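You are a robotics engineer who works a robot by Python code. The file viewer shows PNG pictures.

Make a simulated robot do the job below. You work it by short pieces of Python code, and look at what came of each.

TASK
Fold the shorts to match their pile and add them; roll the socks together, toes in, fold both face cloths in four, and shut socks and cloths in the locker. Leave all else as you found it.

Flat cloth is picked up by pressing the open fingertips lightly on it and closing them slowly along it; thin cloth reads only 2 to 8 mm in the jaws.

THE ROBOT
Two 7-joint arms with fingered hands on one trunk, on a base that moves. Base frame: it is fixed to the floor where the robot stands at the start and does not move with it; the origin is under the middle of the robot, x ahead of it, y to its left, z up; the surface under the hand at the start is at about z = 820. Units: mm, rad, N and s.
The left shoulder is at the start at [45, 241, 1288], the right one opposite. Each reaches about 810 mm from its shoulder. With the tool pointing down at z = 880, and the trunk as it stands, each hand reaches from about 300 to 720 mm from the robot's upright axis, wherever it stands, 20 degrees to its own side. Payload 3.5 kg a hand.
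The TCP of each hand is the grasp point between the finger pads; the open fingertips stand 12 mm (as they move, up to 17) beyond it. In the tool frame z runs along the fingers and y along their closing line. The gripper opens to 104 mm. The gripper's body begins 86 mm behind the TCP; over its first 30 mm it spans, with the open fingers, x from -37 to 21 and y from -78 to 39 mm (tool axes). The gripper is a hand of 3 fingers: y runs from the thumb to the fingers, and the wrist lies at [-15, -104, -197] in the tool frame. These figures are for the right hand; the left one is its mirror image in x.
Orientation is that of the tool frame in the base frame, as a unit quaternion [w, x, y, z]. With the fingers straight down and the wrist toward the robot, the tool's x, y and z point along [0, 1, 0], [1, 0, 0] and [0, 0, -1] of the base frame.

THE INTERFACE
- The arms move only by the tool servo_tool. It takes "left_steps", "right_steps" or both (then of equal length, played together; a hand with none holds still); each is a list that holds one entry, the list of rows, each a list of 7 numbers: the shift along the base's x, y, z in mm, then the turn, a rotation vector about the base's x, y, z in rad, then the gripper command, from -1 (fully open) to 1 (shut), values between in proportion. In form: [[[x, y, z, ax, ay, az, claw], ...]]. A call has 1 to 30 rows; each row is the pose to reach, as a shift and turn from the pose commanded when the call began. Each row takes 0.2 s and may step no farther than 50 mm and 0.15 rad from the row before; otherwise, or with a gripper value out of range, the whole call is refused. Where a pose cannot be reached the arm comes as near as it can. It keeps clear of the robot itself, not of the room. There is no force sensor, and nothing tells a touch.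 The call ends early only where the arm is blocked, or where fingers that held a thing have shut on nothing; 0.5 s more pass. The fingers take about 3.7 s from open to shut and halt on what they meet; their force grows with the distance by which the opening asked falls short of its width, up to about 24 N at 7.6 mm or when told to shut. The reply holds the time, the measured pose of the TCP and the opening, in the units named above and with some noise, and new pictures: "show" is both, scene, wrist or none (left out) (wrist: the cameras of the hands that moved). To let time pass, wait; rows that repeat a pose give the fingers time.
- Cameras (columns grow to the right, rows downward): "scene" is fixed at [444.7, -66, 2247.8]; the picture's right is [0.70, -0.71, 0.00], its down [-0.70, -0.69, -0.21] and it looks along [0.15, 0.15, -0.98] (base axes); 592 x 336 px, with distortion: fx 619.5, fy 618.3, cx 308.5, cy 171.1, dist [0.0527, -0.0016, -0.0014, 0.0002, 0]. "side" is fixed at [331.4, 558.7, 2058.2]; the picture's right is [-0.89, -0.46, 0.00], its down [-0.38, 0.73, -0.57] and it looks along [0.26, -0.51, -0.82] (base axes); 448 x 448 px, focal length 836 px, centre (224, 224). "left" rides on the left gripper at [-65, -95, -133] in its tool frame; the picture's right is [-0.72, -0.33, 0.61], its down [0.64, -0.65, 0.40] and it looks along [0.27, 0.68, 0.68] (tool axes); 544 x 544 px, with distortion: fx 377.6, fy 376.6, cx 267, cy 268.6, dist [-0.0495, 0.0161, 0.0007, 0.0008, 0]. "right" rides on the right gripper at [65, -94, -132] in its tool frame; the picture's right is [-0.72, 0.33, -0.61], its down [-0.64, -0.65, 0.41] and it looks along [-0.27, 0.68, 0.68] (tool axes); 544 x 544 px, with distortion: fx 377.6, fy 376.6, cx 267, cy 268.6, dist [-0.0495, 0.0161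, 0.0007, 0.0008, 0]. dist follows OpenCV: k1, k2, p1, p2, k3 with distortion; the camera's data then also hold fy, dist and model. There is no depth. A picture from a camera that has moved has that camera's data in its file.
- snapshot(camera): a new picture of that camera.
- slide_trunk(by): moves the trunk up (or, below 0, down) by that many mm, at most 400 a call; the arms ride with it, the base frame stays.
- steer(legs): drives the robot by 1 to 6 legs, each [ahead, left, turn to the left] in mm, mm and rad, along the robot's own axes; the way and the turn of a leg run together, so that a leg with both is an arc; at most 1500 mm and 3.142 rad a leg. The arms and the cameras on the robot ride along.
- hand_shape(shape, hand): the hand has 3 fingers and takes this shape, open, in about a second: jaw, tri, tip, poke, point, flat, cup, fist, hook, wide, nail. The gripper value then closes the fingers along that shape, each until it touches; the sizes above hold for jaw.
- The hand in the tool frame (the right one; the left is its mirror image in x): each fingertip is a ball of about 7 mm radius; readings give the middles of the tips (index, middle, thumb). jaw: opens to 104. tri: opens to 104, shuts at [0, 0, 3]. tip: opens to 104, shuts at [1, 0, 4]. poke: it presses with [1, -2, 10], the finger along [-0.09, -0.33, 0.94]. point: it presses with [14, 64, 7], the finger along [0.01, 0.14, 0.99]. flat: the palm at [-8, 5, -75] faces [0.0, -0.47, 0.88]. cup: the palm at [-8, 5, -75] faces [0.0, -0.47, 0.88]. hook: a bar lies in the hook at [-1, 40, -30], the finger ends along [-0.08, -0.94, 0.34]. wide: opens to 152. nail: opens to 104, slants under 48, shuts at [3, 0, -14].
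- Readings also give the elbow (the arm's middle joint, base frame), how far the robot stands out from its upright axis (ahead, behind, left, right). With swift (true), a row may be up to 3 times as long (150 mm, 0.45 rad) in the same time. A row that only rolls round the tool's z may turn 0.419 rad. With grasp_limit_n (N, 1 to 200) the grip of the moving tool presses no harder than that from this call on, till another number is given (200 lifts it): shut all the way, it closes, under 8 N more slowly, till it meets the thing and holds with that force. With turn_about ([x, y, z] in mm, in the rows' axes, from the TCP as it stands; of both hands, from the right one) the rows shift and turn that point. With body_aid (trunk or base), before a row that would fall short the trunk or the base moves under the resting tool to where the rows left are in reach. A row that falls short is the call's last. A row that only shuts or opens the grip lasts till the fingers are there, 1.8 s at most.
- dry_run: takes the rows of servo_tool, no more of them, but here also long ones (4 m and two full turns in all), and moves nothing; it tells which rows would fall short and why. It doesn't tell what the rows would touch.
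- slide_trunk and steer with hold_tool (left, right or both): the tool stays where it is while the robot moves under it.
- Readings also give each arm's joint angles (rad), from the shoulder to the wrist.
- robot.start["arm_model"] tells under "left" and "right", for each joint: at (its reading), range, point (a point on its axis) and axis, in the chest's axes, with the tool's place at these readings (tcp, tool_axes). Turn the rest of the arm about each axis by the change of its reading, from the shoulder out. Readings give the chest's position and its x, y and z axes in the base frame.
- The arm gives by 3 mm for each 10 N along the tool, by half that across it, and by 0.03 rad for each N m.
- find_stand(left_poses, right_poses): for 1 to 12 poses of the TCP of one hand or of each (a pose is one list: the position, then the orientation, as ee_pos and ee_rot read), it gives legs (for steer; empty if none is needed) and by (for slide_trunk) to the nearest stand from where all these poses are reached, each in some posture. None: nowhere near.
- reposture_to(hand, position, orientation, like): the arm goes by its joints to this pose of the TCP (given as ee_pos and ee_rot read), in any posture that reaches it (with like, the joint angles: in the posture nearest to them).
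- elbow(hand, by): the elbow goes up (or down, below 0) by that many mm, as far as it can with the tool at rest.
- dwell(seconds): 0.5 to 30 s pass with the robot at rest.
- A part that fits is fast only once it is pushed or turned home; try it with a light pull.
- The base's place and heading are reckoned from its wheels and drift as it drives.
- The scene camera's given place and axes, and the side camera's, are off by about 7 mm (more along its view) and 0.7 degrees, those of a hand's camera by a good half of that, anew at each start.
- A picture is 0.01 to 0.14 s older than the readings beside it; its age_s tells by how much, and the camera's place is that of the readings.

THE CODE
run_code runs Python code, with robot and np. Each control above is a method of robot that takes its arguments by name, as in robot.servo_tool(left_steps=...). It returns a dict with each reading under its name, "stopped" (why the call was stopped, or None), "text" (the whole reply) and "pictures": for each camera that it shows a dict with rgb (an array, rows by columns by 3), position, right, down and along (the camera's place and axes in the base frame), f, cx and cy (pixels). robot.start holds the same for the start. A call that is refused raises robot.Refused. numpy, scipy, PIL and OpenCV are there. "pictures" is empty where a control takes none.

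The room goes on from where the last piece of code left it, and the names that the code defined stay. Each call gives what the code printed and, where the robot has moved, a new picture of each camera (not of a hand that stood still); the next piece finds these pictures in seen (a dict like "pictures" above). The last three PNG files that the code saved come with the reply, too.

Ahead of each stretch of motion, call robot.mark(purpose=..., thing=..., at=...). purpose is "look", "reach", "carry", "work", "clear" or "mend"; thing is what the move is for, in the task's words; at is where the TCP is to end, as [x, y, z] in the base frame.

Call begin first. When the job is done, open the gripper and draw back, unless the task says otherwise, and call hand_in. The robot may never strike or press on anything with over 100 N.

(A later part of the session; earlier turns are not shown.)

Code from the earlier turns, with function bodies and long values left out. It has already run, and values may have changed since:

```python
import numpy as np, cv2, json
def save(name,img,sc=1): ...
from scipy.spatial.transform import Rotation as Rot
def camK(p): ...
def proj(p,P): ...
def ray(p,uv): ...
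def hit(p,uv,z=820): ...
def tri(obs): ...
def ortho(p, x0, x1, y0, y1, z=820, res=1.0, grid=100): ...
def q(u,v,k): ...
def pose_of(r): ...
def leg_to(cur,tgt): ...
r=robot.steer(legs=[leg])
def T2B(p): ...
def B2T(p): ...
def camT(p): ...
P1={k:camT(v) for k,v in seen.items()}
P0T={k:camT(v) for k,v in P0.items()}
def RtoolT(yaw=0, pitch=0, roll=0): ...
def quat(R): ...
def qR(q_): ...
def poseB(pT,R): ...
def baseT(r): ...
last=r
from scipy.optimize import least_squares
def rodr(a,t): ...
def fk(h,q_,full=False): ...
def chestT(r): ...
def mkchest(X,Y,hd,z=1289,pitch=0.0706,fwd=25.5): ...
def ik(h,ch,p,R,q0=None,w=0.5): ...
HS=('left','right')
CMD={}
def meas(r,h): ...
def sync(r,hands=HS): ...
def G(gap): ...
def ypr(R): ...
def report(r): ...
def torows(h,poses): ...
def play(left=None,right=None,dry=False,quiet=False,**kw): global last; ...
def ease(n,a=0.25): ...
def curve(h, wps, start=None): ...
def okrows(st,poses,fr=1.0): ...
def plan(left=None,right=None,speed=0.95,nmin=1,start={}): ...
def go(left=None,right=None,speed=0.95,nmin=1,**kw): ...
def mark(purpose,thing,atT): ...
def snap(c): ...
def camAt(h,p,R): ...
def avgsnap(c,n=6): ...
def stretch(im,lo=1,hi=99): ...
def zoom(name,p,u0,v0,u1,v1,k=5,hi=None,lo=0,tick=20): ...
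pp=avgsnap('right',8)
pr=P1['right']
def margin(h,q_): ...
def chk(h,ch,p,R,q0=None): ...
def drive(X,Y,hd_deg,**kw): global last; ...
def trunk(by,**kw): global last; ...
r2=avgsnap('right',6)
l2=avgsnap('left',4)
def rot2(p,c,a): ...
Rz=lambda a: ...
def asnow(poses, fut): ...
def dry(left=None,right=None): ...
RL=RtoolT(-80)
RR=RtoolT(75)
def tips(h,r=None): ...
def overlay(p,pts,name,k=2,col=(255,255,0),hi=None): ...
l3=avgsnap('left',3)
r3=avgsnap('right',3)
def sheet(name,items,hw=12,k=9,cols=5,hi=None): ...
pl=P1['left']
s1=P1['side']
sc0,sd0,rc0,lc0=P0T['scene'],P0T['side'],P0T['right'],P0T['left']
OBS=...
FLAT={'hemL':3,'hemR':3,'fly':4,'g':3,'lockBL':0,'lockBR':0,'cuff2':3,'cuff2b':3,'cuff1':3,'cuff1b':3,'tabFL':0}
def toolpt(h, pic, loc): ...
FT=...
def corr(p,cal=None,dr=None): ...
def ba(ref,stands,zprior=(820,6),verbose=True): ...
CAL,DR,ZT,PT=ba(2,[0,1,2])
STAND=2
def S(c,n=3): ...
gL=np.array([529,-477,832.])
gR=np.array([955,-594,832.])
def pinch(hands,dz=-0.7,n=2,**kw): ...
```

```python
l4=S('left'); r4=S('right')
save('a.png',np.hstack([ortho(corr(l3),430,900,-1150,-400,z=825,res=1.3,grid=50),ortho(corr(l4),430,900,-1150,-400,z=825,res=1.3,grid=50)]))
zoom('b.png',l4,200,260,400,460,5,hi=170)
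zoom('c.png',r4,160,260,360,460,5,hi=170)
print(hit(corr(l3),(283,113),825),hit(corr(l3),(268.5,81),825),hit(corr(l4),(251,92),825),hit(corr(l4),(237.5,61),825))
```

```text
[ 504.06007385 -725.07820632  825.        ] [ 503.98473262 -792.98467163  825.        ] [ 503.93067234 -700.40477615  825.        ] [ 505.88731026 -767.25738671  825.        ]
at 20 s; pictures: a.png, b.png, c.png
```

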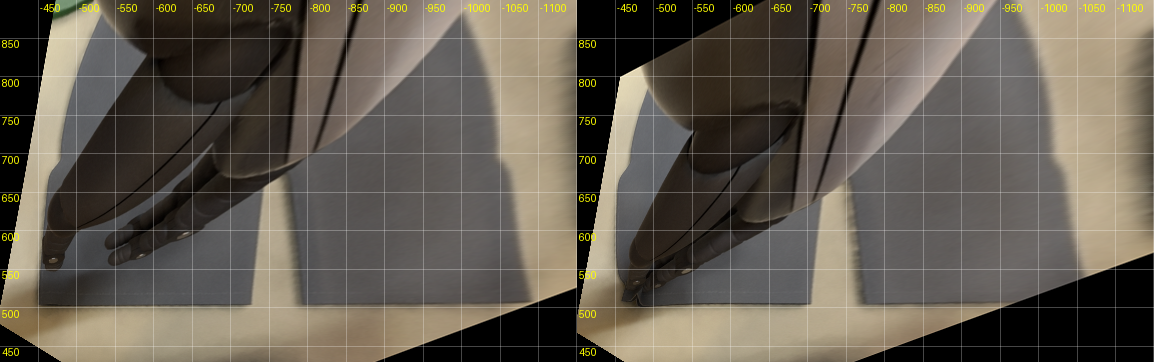

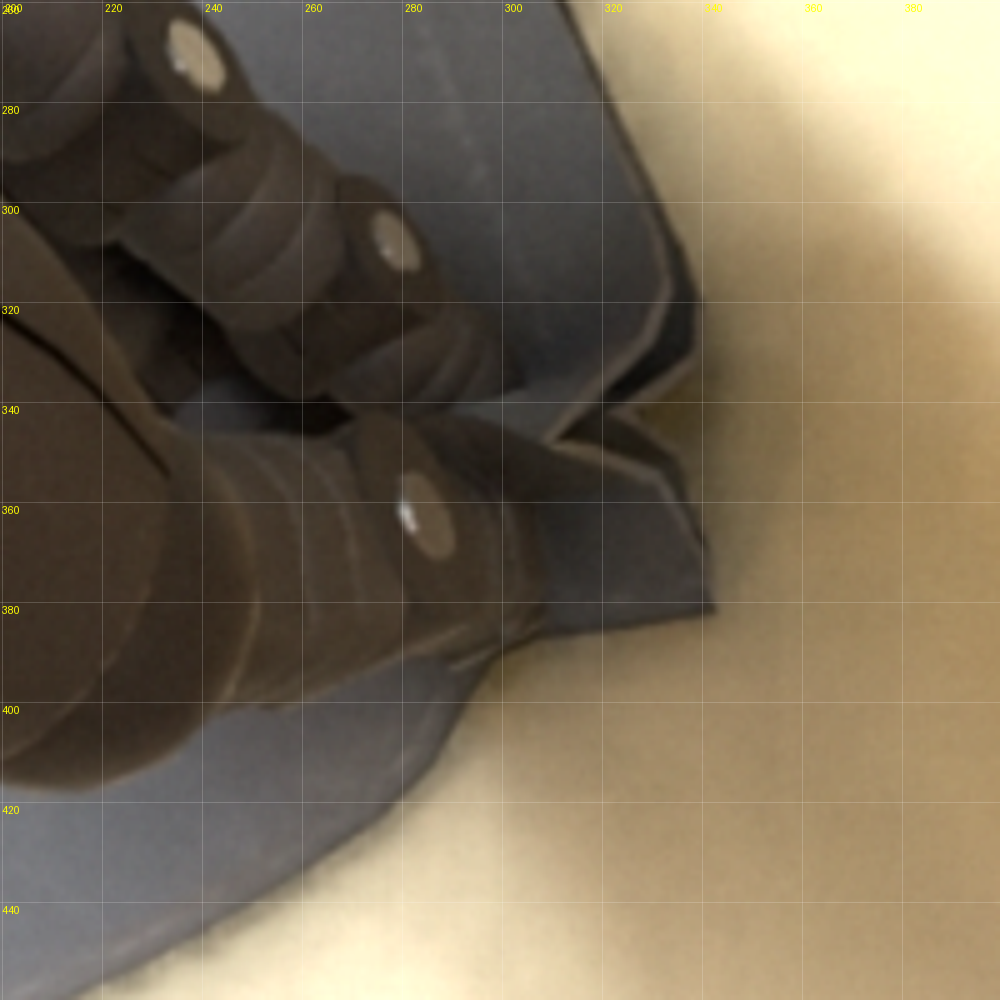

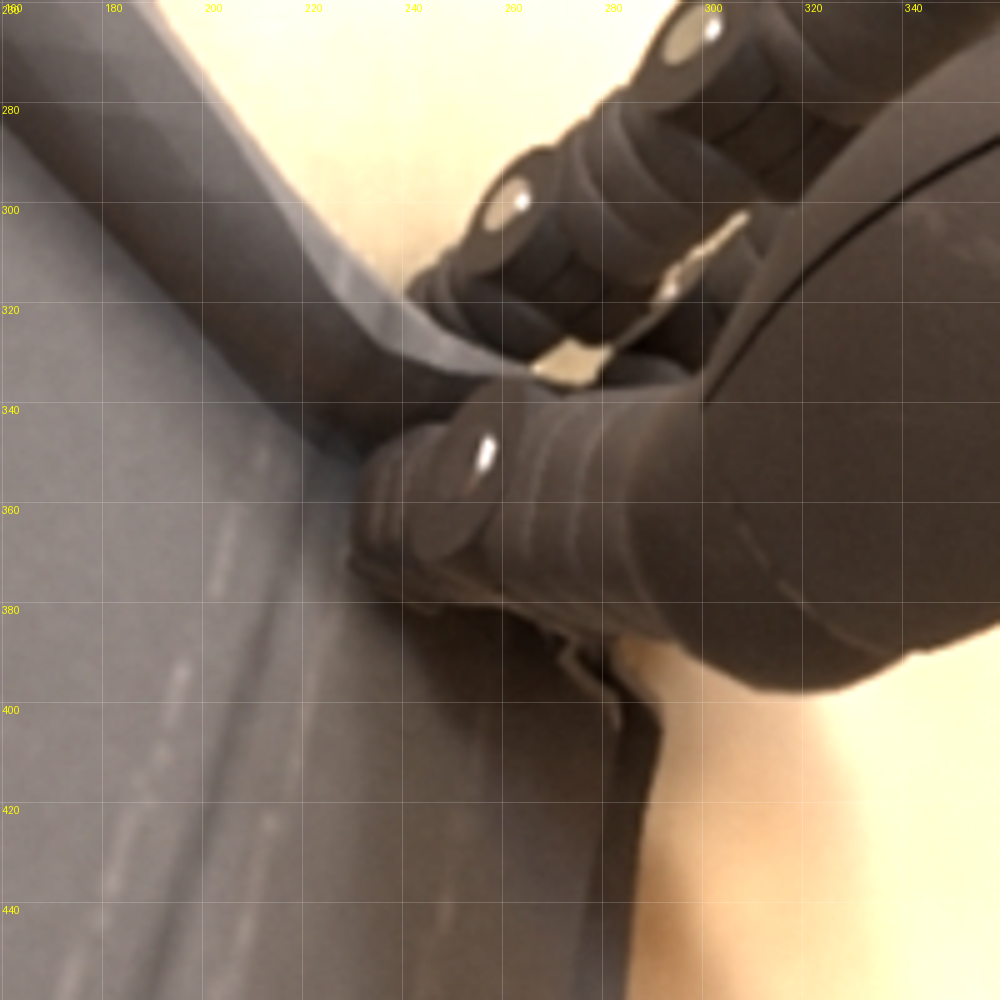

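```python
YF=-737
mark('work','shorts',[955,-885,850])
go(left=[([529,-490,860],RL),([529,YF+120,998],RtoolT(-92))],right=[([955,-601,852],RR),([955,YF-3+75,918],RtoolT(78))],speed=0.6)
l5=S('left'); r5=S('right')
```

```text
L [ 528.8 -617.2  998.5] ypr [-92.1   0.3  -0.3] err [-0.2 -0.2  0.5] gap 0.0 q [ 1.26  0.21 -1.12  2.12  1.51 -1.46 -0.25] elb [ 460. -282. 1065.]
R [ 954.8 -665.4  918. ] ypr [77.8 -0.1 -0.1] err [-0.2 -0.4  0. ] gap 0.0 q [ 1.21  0.56 -0.68  0.98  1.33 -1.31 -0.8 ] elb [ 703. -901. 1077.]
t 22.5 base [ 2.60442e+02 -6.78021e+02  4.23000e-01] chest [ 305.2 -656.1 1188. ]
at 23 s; pictures: scene, right, left, side
```

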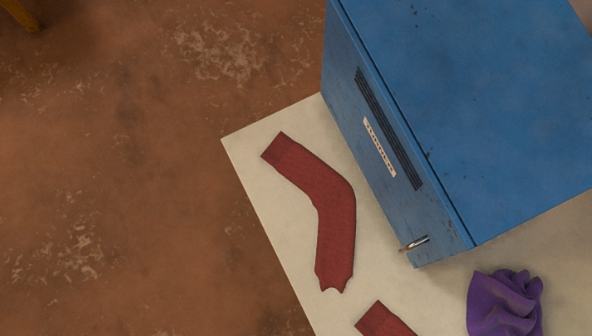

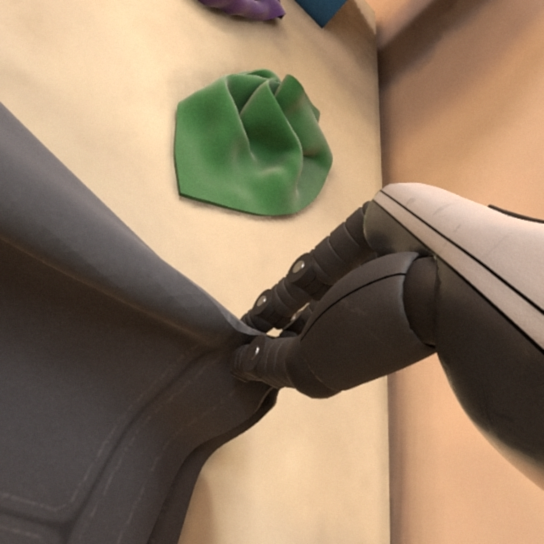

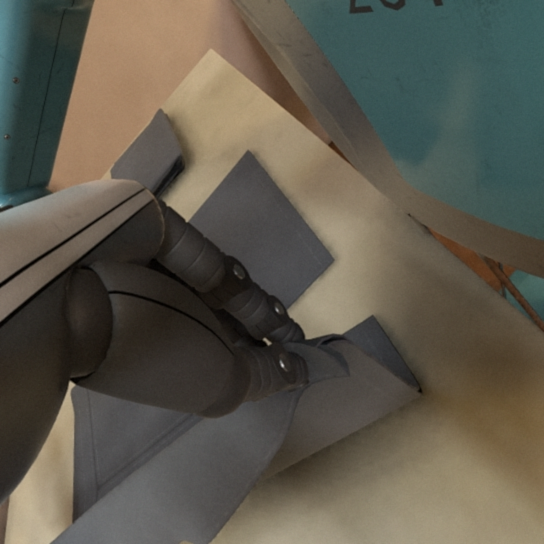

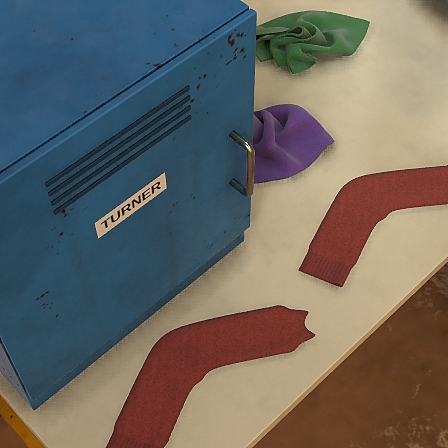

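```python
def rigid(A,B):
    A=np.array(A,float)[:,:2];B=np.array(B,float)[:,:2]; a=A-A.mean(0); b_=B-B.mean(0)
    th=np.arctan2((a[:,0]*b_[:,1]-a[:,1]*b_[:,0]).sum(),(a*b_).sum()); R=Rz(th)[:2,:2]
    return th,B.mean(0)-R@A.mean(0)
th,t=rigid([CMD['left'][0],CMD['right'][0]],[[529,-842,0],[955,-805,0]])
b=baseT(last); nb=Rz(th)[:2,:2]@b[:2]+t; print(nb,np.degrees(b[2]+th))
fut=(nb[0],nb[1],b[2]+th)
print(dry(left=asnow([([529,-900,940],RtoolT(-95),1),([529,-960,880],RtoolT(-100),1),([529,-995,845],RtoolT(-100),1),([529,-1060,850],RtoolT(-100),0.3)],fut),right=asnow([([955,-835,890],RtoolT(95),1),([955,-865,865],RtoolT(98),1),([955,-885,845],RtoolT(100),1),([955,-950,850],RtoolT(100),0.3)],fut)))
drive(nb[0],nb[1],np.degrees(b[2]+th)); STAND=3
```

```text
[ 277.24348936 -954.91465068] 35.62879934353911
every row is in reach
leg [-1.23808e+02 -2.48753e+02  1.99000e-01]
L [ 529.  -839.2  998.1] ypr [-80.4  -0.2  -0.1] err [0. 0. 0.] gap 0.0 q [ 1.26  0.21 -1.12  2.12  1.51 -1.46 -0.25] elb [ 394. -524. 1066.]
R [ 956.  -800.8  918. ] ypr [89.4 -0.1 -0.1] err [0. 0. 0.] gap 0.0 q [ 1.21  0.56 -0.68  0.98  1.33 -1.31 -0.8 ] elb [  757. -1083.  1077.]
t 25.5 base [ 2.78664e+02 -9.54127e+02  6.21000e-01] chest [ 317.7 -922.4 1188.1]
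at 26 s; pictures: scene, right, left, side
```

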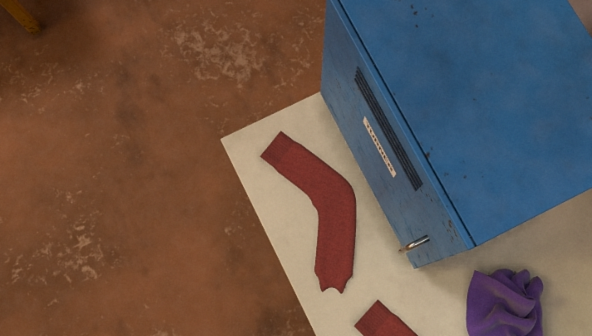

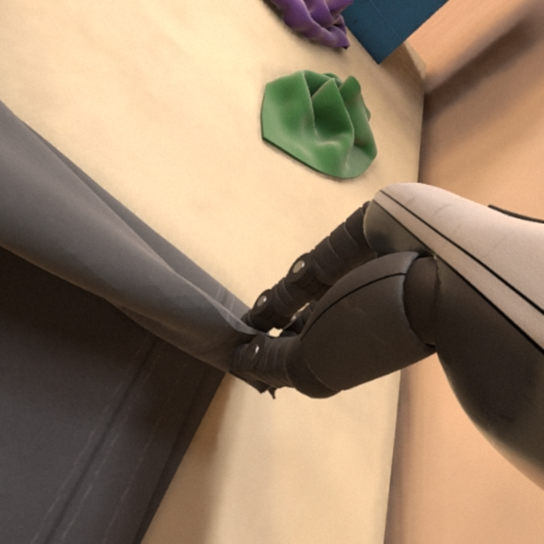

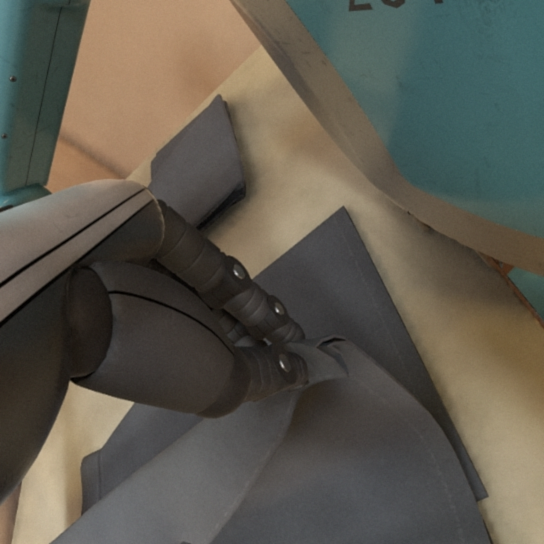

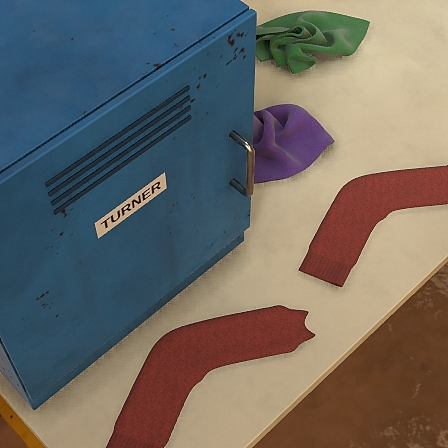

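```python
l6=S('left'); r6=S('right')
save('a.png',ortho(corr(l6),400,1050,-1550,-650,z=825,res=0.9,grid=50))
save('b.png',ortho(corr(r6),750,1200,-1000,-400,z=825,res=0.7,grid=50))
c6=corr(l6)
print(hit(c6,(344,206),825),hit(c6,(488,497),825),hit(c6,(83,459),829),hit(corr(r6),(262,137),825))
```

```text
[  508.17374526 -1054.63897584   825.        ] [ 509.87483274 -773.45109189  825.        ] [ 981.7519655  -939.69358894  829.        ] [ 903.43168882 -521.71265496  825.        ]
at 26 s; pictures: a.png, b.png
```

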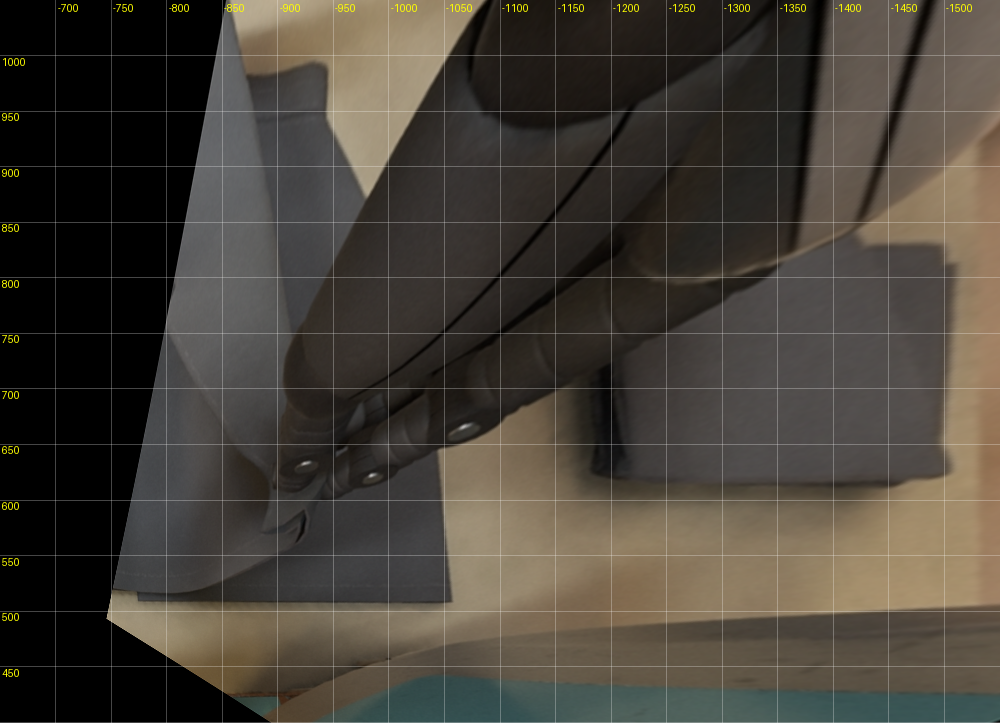

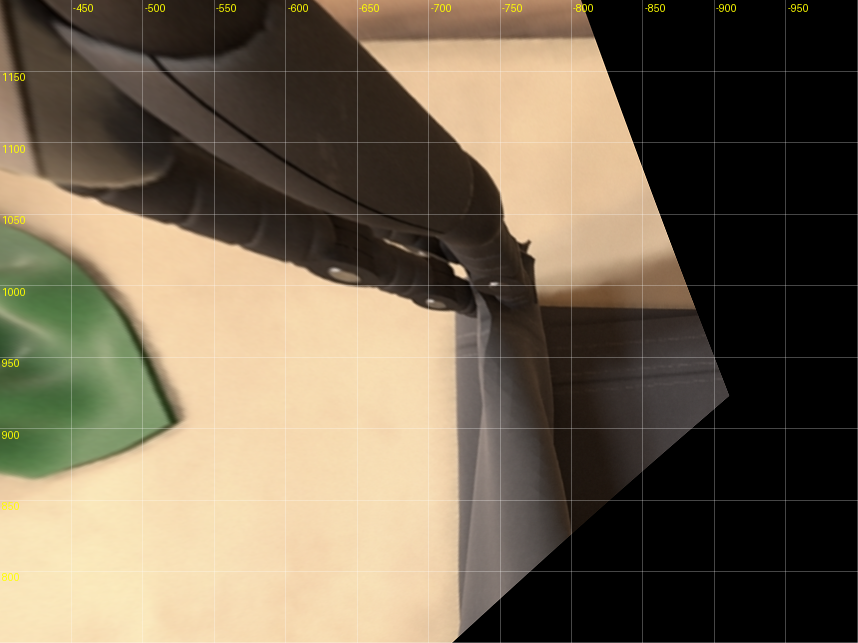

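```python
go(left=[([530,-925,920],RtoolT(-94)),([531,-985,862],RtoolT(-100)),([532,-1004,841],RtoolT(-100))],right=[([956,-845,882],RtoolT(95)),([956,-878,853],RtoolT(99)),([956,-889,842],RtoolT(100))],speed=0.55)
l7=S('left'); r7=S('right')
save('a.png',ortho(corr(l7),400,1050,-1300,-800,z=828,res=0.7,grid=50))
save('b.png',ortho(corr(r7),600,1200,-1000,-500,z=828,res=0.7,grid=50))
```

```text
L [  531.9 -1004.    842.1] ypr [-100.    -0.1    0.3] err [-0.1  0.   1.1] gap 0.0 q [ 1.1  -0.22 -1.6   1.63  1.32 -1.16 -0.61] elb [ 438. -655. 1018.]
R [ 955.5 -888.2  843.3] ypr [100.    0.   -0.1] err [-0.5  0.8  1.3] gap 0.0 q [ 1.04  0.67 -0.61  0.91  1.48 -1.35 -1.21] elb [  746. -1127.  1051.]
t 29.2 base [ 2.78734e+02 -9.54632e+02  6.21000e-01] chest [ 317.3 -922.4 1187.8]
at 29 s; pictures: scene, right, left, side, a.png, b.png
```

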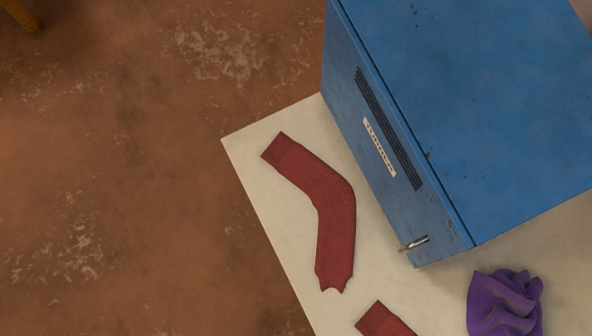

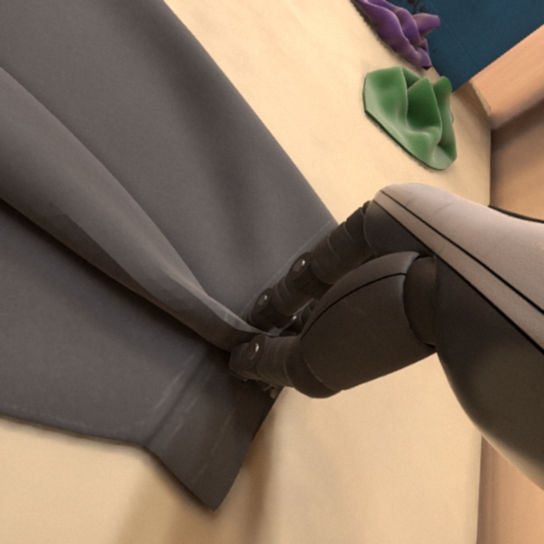

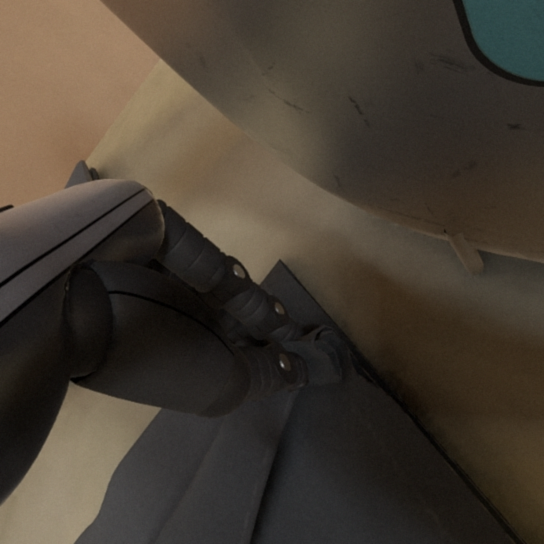

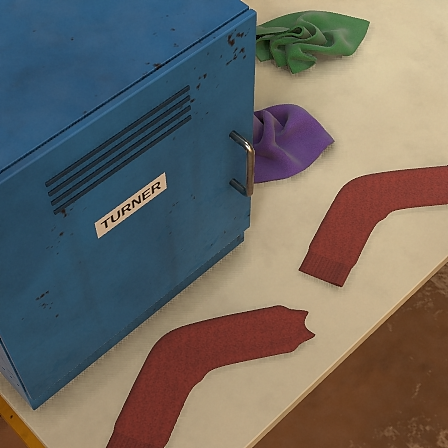

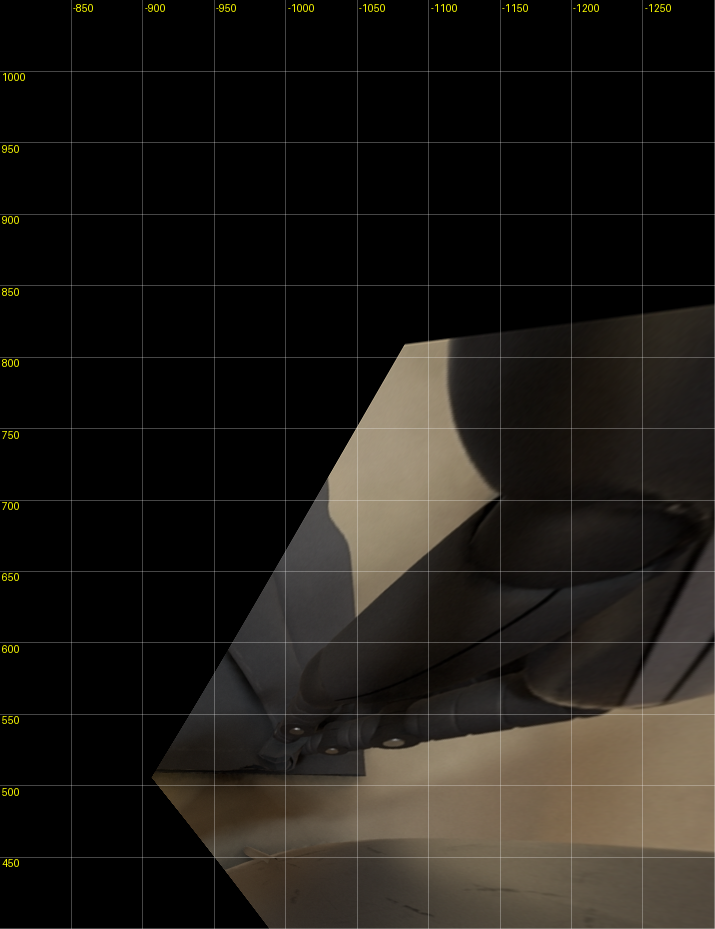

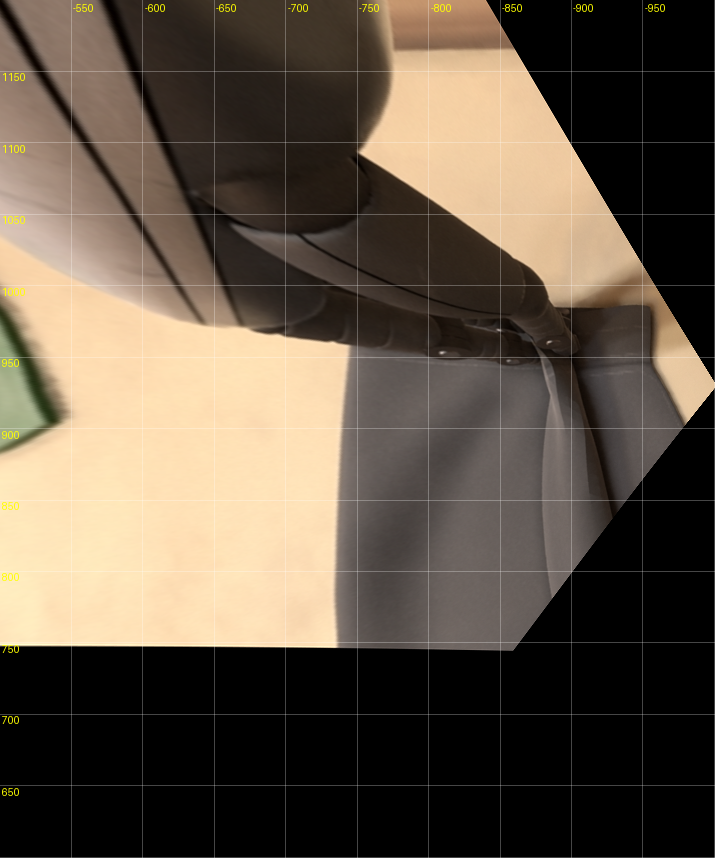

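```python
def seq(h,offs):
    p,R,g=CMD[h]; return [(p+np.array(o[:3],float),R,G(o[3])) for o in offs]
offs=[(0,0,1,36),(0,-2,2,36),(0,-6,3,36),(0,-10,4,36),(0,-16,5,36),(0,-24,5,36),(0,-34,5,36),(0,-45,5,36),(0,-56,6,36),(0,-66,8,36),(0,-72,16,36),(0,-74,30,36),(0,-74,45,36)]
print(dry(left=seq('left',offs),right=seq('right',offs)))
```

```text
left hand would fall short: row 10, 11, 12, 13 (row 10: the arm would meet the robot's body; short by 4.0 mm and 0.0 rad; no clear posture reaches the last pose from here; it does with the base -71.0 mm ahead a
at 29 s; pictures: scene, side
```

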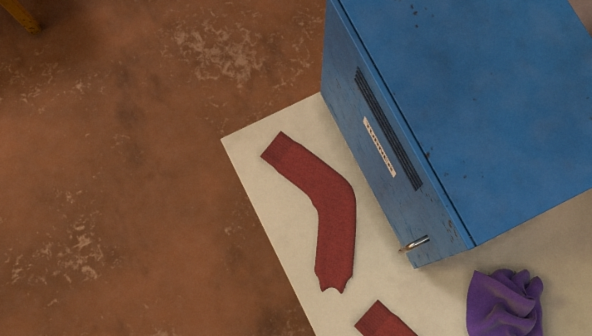

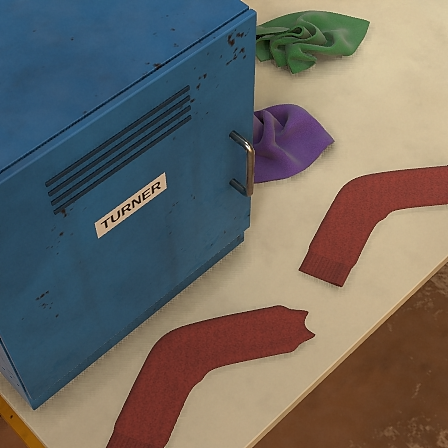

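```python
Lq=[(p+[min(i,10)*0.6,0,0],RtoolT(-100,min(i,10)*1.3),g) for i,(p,R,g) in enumerate(seq('left',offs))]
t_=dry(left=Lq,right=seq('right',offs)); print(t_)
if 'every row' in t_:
    mark('work','shorts',[956,-963,887])
    play(left=Lq,right=seq('right',offs))
    l8=S('left'); r8=S('right')
    save('a.png',ortho(corr(l8),400,1050,-1300,-800,z=828,res=0.7,grid=50))
    save('b.png',ortho(corr(r8),600,1200,-1100,-500,z=828,res=0.7,grid=50))
```

```text
every row is in reach
L [  537.9 -1077.9   886.5] ypr [-100.1   13.2    0.3] err [-0.1  0.1  0.5] gap 38.6 q [ 1.02 -0.34 -1.51  1.51  1.41 -1.08 -0.7 ] elb [ 440. -697. 1010.]
R [ 955.8 -963.7  886.7] ypr [99.9  0.  -0.1] err [-0.2 -0.7 -0.3] gap 37.4 q [ 0.96  0.88 -0.52  1.09  1.57 -1.45 -1.19] elb [  739. -1190.  1064.]
t 32.3 base [ 2.78734e+02 -9.54632e+02  6.21000e-01] chest [ 317.5 -922.6 1187.8]
at 32 s; pictures: scene, right, left, side, a.png, b.png
```

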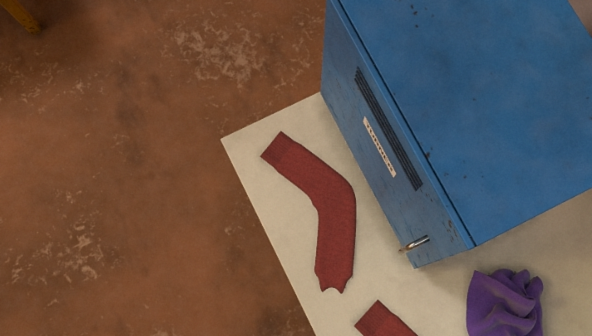

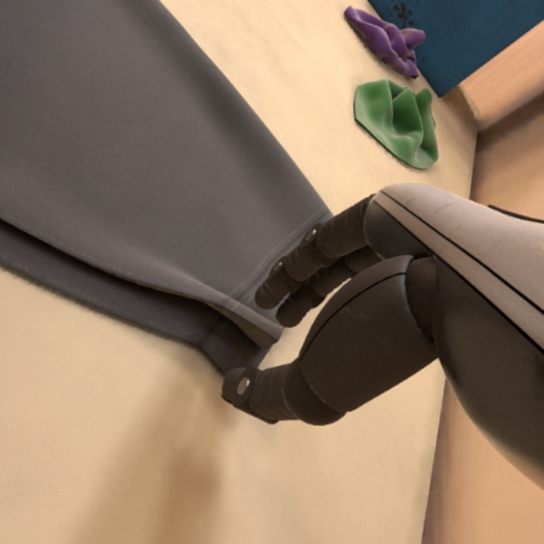

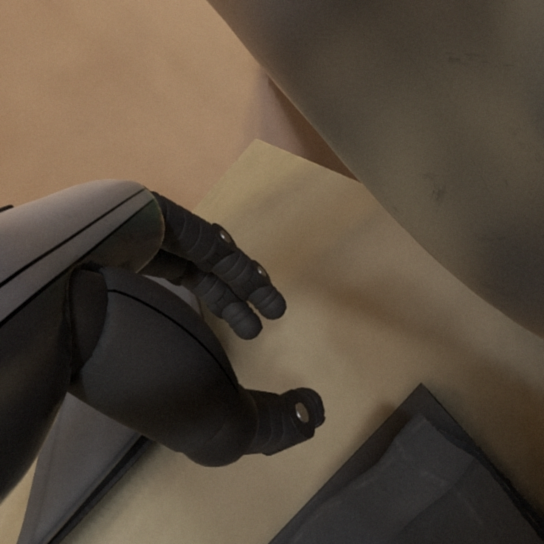

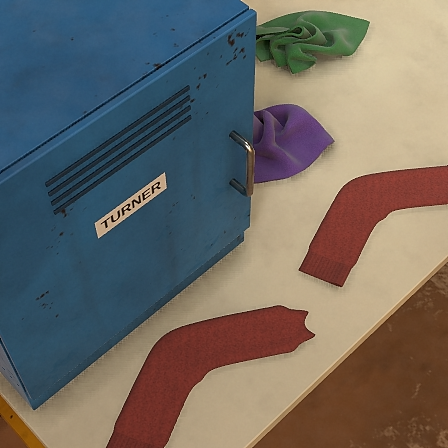

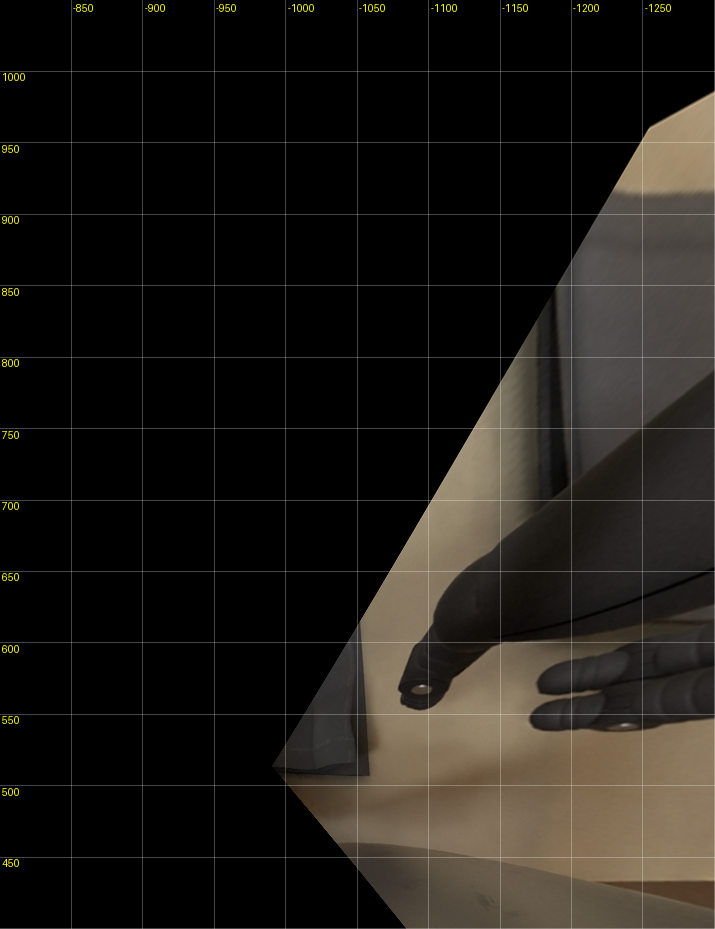

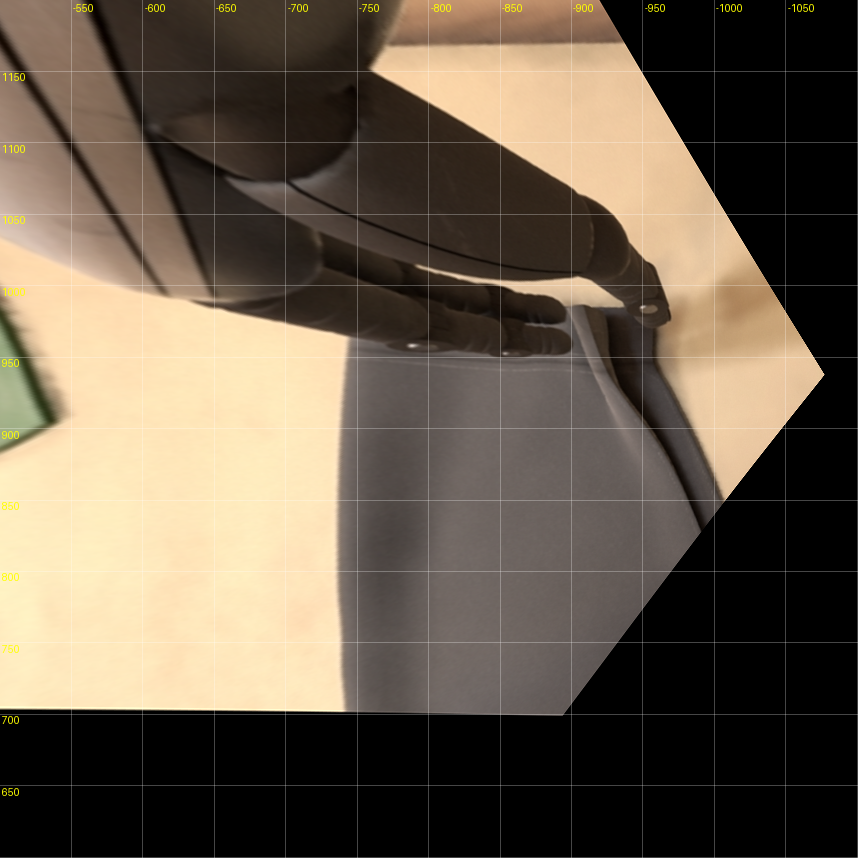

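```python
zoom('a.png',r8,130,230,330,400,6,hi=170)
zoom('b.png',l8,260,370,544,544,4,hi=90)
```

```text
at 32 s; pictures: a.png, b.png
```

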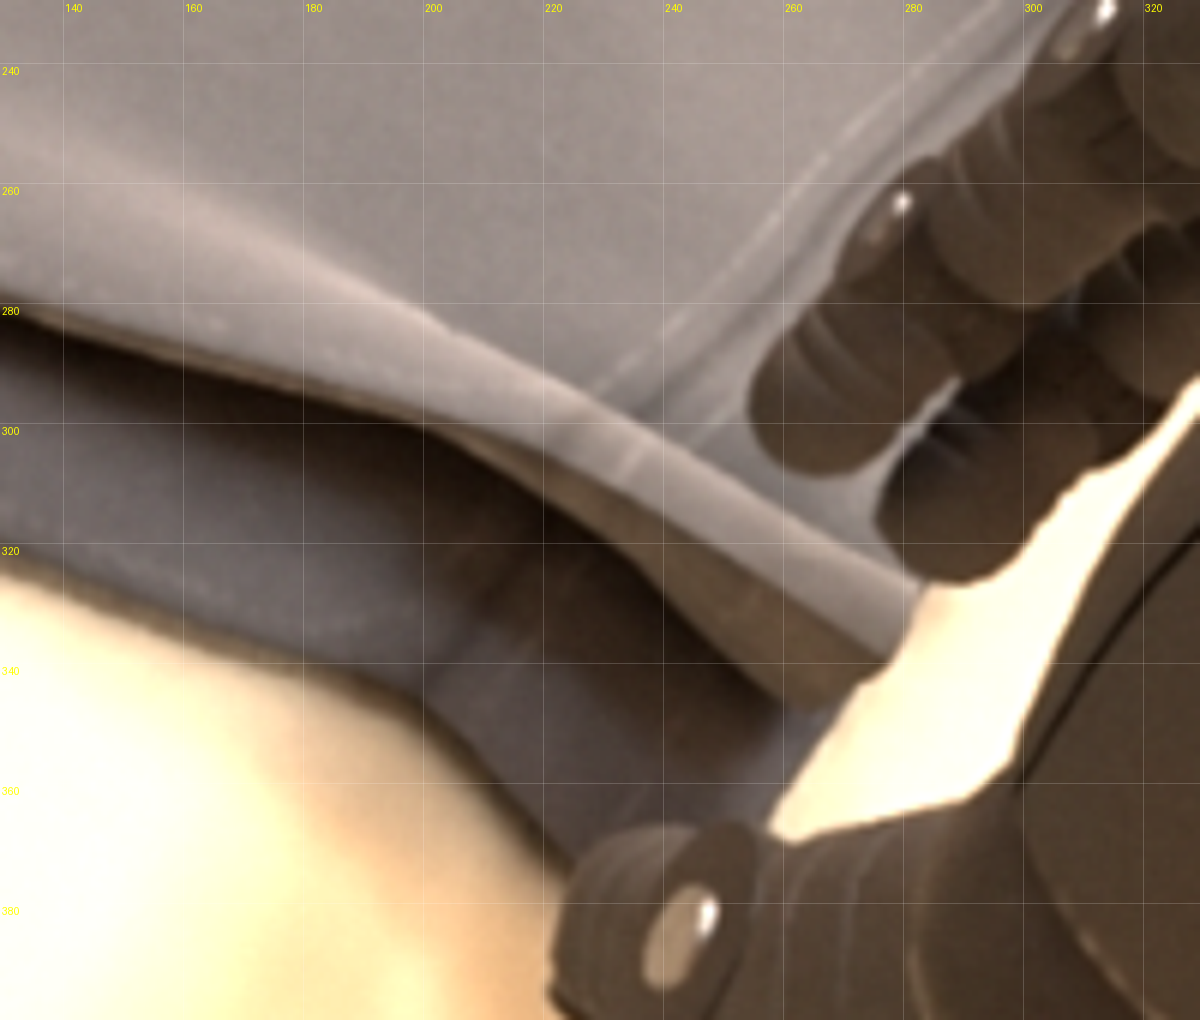

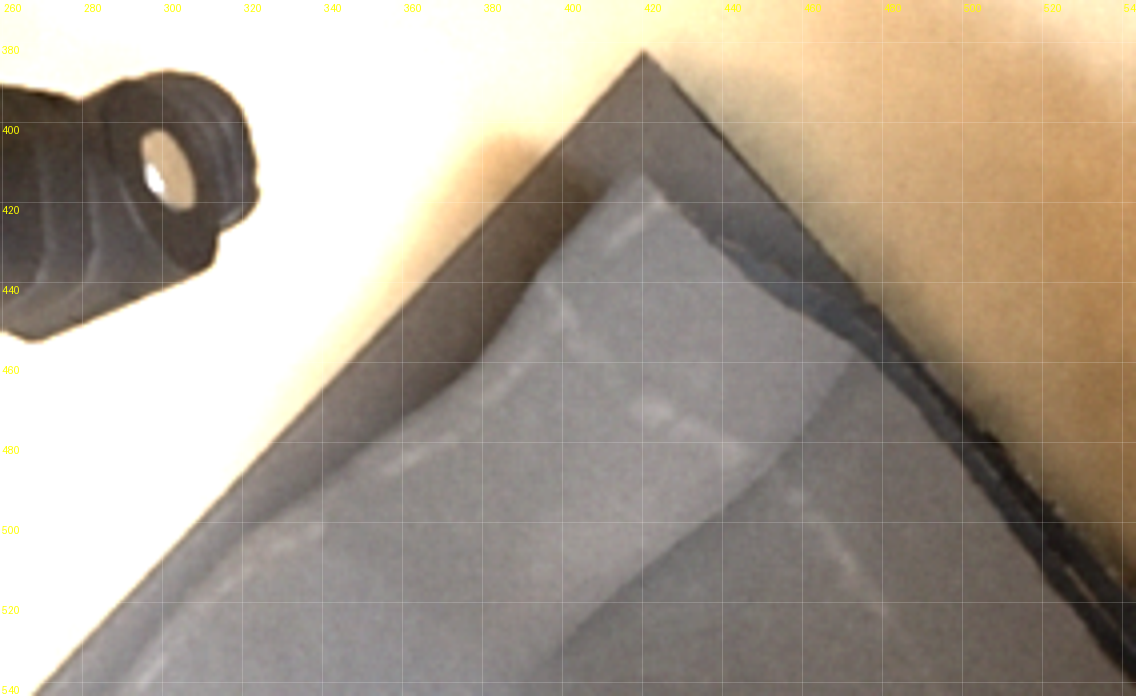

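```python
cp=corr(pp)
print('cam',cp['position'])
print('foot',hit(cp,(260,489),0),'rail',hit(cp,(288,492),100),hit(cp,(190,543),100))
for z in (500,700,800,850,900,1000): print(z,hit(cp,(471,463),z),hit(cp,(380,543),z),hit(cp,(503,543),z))
c,v=ray(cp,(400,90)); print('corner',c+v*(1190-c[0])/v[0])
print('floor/wall',hit(cp,(270,470),0))
save('a.png',ortho(cp,550,950,-1550,-1100,z=848,res=0.45,grid=50))
for nm,o in[('nearleft top',[(cp,(105.5,365)),(corr(l3),(173,18)),(corr(l6),(243,183))]),('nearright',[(cp,(272,336.5)),(corr(l6),(220,95))]),('waistL top',[(cp,(70.5,177.5)),(corr(l3),(87,120))]),('waistL low',[(corr(r2),(364,490.5)),(corr(l3),(92,126))])]:
    print(nm,tri(o))
zoom('b.png',l6,130,80,270,240,7,hi=150)
```

```text
cam [  532.40724109 -1032.56231969  1306.33665546]
foot [  193.19026539 -1953.48391438     0.        ] rail [  165.98276602 -1999.96139918   100.        ] [  174.11555216 -1592.66448403   100.        ]
500 [   43.50763682 -2606.19781045   500.        ] [   54.7361785  -1945.66608468   500.        ] [ -245.13035326 -2610.42076055   500.        ]
700 [  164.77202458 -2215.8805701    700.        ] [  173.21549092 -1719.18406658   700.        ] [  -52.27353866 -2219.05607927   700.        ]
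800 [  225.40421846 -2020.72194993   800.        ] [  232.45514713 -1605.94305753   800.        ] [   44.15486864 -2023.37373863   800.        ]
850 [  255.7203154  -1923.14263984   850.        ] [  262.07497523 -1549.32255301   850.        ] [   92.36907229 -1925.53256831   850.        ]
900 [  286.03641234 -1825.56332975   900.        ] [  291.69480334 -1492.70204848   900.        ] [  140.58327594 -1827.69139799   900.        ]
1000 [  346.66860622 -1630.40470958  1000.        ] [  350.93445955 -1379.46103943  1000.        ] [  237.01168324 -1632.00905734  1000.        ]
corner [ 1190.         -1992.81603588  1033.27340777]
floor/wall [  238.51412294 -2021.62130862     0.        ]
nearleft top (array([  609.42842472, -1184.112111  ,   846.18936468]), [1.6, 3.1, 3.6])
nearright (array([  613.1065735 , -1460.28384839,   838.4857697 ]), [0.2, 0.2])
waistL top (array([  869.45685081, -1174.0396622 ,   847.06297247]), [0.5, 0.5])
waistL low (array([  883.77748241, -1185.77024404,   827.38731814]), [4.0, 4.0])
at 32 s; pictures: a.png, b.png
```

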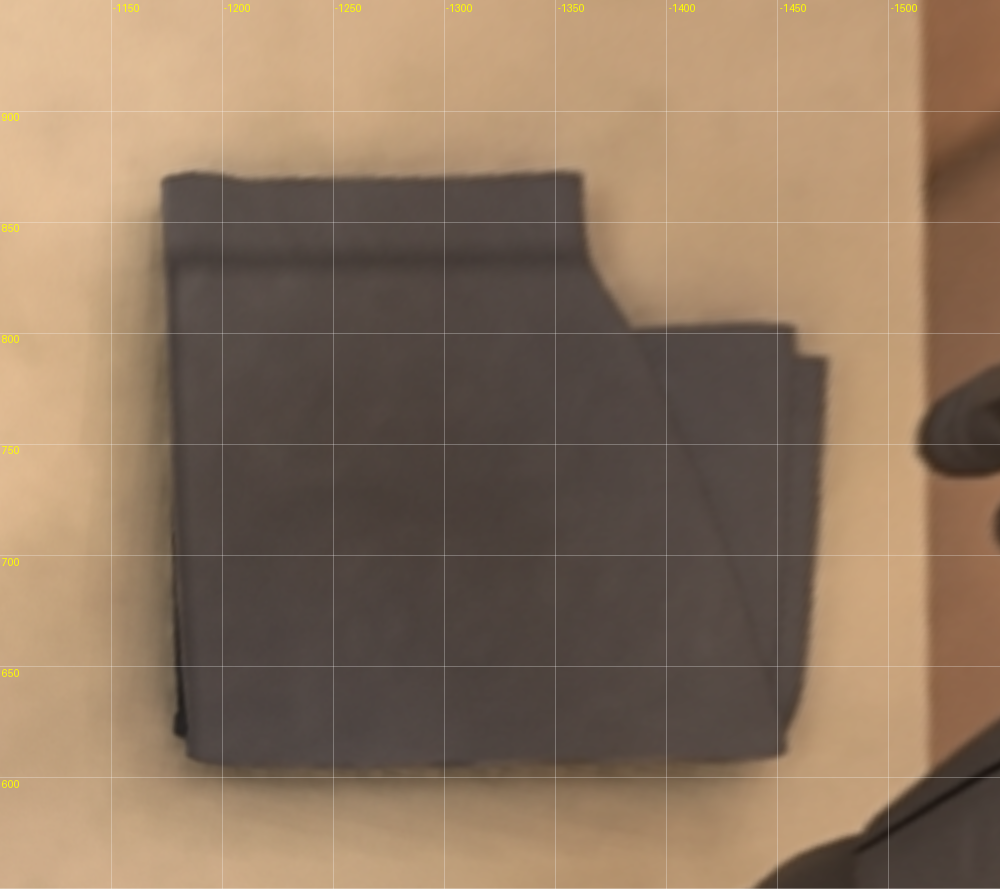

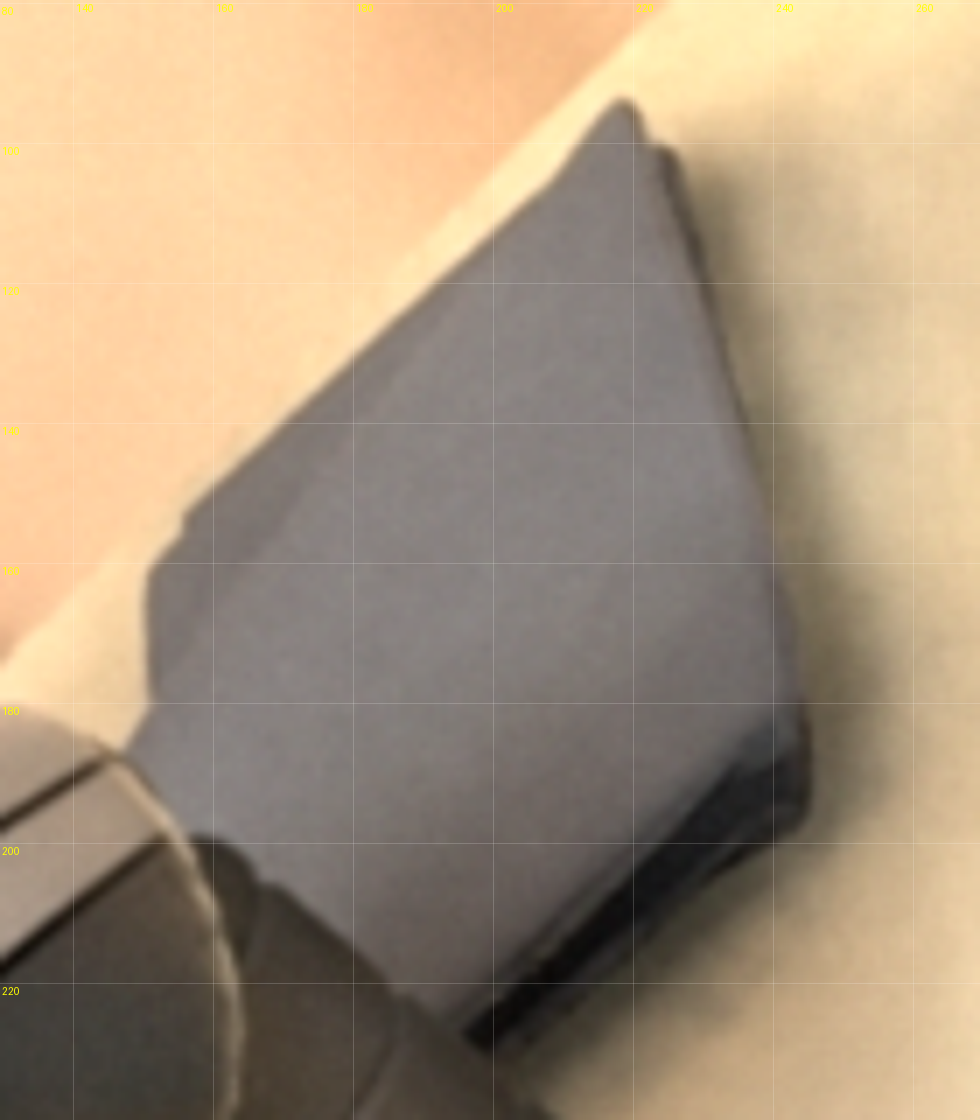

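```python
def standof(a):
    if a['legs'] is None: return None
    b=baseT(last).copy()
    for ah,lf,th in a['legs']:
        d=np.array([ah,lf])
        if abs(th)>1e-4: d=np.array([[np.sin(th),-(1-np.cos(th))],[1-np.cos(th),np.sin(th)]])/th@d
        b[:2]+=Rz(b[2])[:2,:2]@d; b[2]+=th
    return np.round([b[0],b[1],np.degrees(b[2]),a['by']])
for Yc in(-1200,-1325,-1450,-1600):
  for X,w in((800,120),(850,450),(600,600)):
    a=robot.find_stand(left_poses=[poseB([X,Yc+w,900],RtoolT())],right_poses=[poseB([X,Yc-min(w,1900+Yc),900],RtoolT())])
    print(Yc,X,w,standof(a))
for P in([200,-1800,1000],[-100,-1900,1000],[-400,-1900,1000],[500,-1900,1000]):
    a=robot.find_stand(right_poses=[poseB(P,RtoolT(-90))]); print(P,standof(a))
```

```text
-1200 800 120 [  322. -1016.     6.     0.]
-1200 850 450 [  322. -1016.    21.     0.]
-1200 600 600 None
-1325 800 120 [  322. -1016.   -24.     0.]
-1325 850 450 None
-1325 600 600 None
-1450 800 120 [  322. -1016.   -24.     0.]
-1450 850 450 None
-1450 600 600 None
-1600 800 120 None
-1600 850 450 None
-1600 600 600 None
[200, -1800, 1000] [  -70. -1112.    36.     0.]
[-100, -1900, 1000] [ -236. -1138.    21.     0.]
[-400, -1900, 1000] [ -506. -1147.    21.     0.]
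[500, -1900, 1000] None
at 32 s; pictures: scene, side
```

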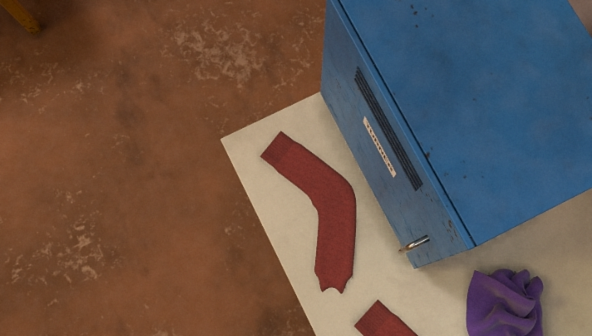

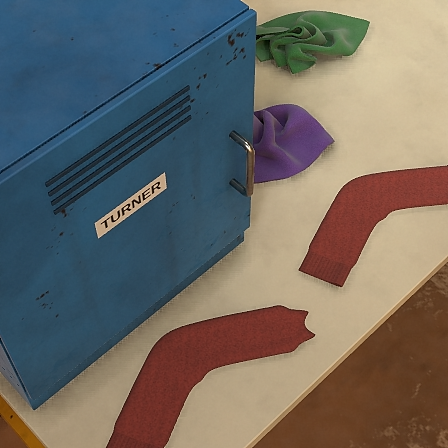

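```python
def both(wps,YL,sep=235):
    return [([x,YL+dy,z],RtoolT(0,pt),0) for x,dy,z,pt in wps],[([x,YL-sep+dy,z],RtoolT(0,pt),0) for x,dy,z,pt in wps]
pick=[(713,0,950,0),(713,0,833,0),(720,0,1120,25)]
place=[(865,0,1140,30),(760,0,1000,35),(625,0,868,40),(570,0,900,40)]
bn=baseT(last)
def neutral():
    L=[([480,150,1000],RtoolT(-30),0)];R=[([560,-200,1000],RtoolT(20),0)]
    return asnow(L,(0,0,0)),asnow(R,(0,0,0))
for A,B in[((210,-1060,-5),(210,-1060,-5)),((180,-1080,0),(180,-1080,0)),((200,-890,0),(200,-1080,-20)),((200,-890,0),(170,-1080,-25)),((200,-890,0),(200,-1080,-35))]:
    fa=(A[0],A[1],np.radians(A[2])); fb=(B[0],B[1],np.radians(B[2]))
    n=neutral(); a=both(pick,-765); b_=both(place,-1207)
    print(A,B,dry(left=n[0]+asnow(a[0],fa)+asnow(b_[0],fb),right=n[1]+asnow(a[1],fa)+asnow(b_[1],fb)))
```

```text
(210, -1060, -5) (210, -1060, -5) left hand would fall short: row 1, 2, 3, 4, 5, 8 (row 1: the arm would meet the robot's body; short by 489.0 mm and 1.693 rad; no clear posture reaches the last pose from here; it does with the base -100.0 mm a | right hand would fall short: row 3 (row 3: the arm would meet the other arm; short by 61.0 mm and 0.0 rad; another posture of the arm reaches the last pose; with body_aid the robot looks for a place from which 
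(180, -1080, 0) (180, -1080, 0) left hand would fall short: row 1, 2, 3, 4, 5, 8 (row 1: the arm would meet the robot's body; short by 489.0 mm and 1.693 rad; the last pose is in reach with the trunk moved by 50.0 mm; with body_aid the robot 
(200, -890, 0) (200, -1080, -20) left hand would fall short: row 1, 2, 3, 4, 5, 6, 7, 8 (row 1: the arm would meet the robot's body; short by 489.0 mm and 1.693 rad; the last pose is in reach with the trunk moved by 50.0 mm; with body_aid the 
(200, -890, 0) (170, -1080, -25) left hand would fall short: row 1, 2, 3, 4, 5, 6, 7, 8 (row 1: the arm would meet the robot's body; short by 489.0 mm and 1.693 rad; another posture of the arm reaches the last pose; with body_aid the robot loo
(200, -890, 0) (200, -1080, -35) left hand would fall short: row 1, 2, 3, 4, 5, 6, 7, 8 (row 1: the arm would meet the robot's body; short by 489.0 mm and 1.693 rad; the last pose is in reach with the trunk moved by 50.0 mm; with body_aid the
at 32 s; pictures: scene, side
```

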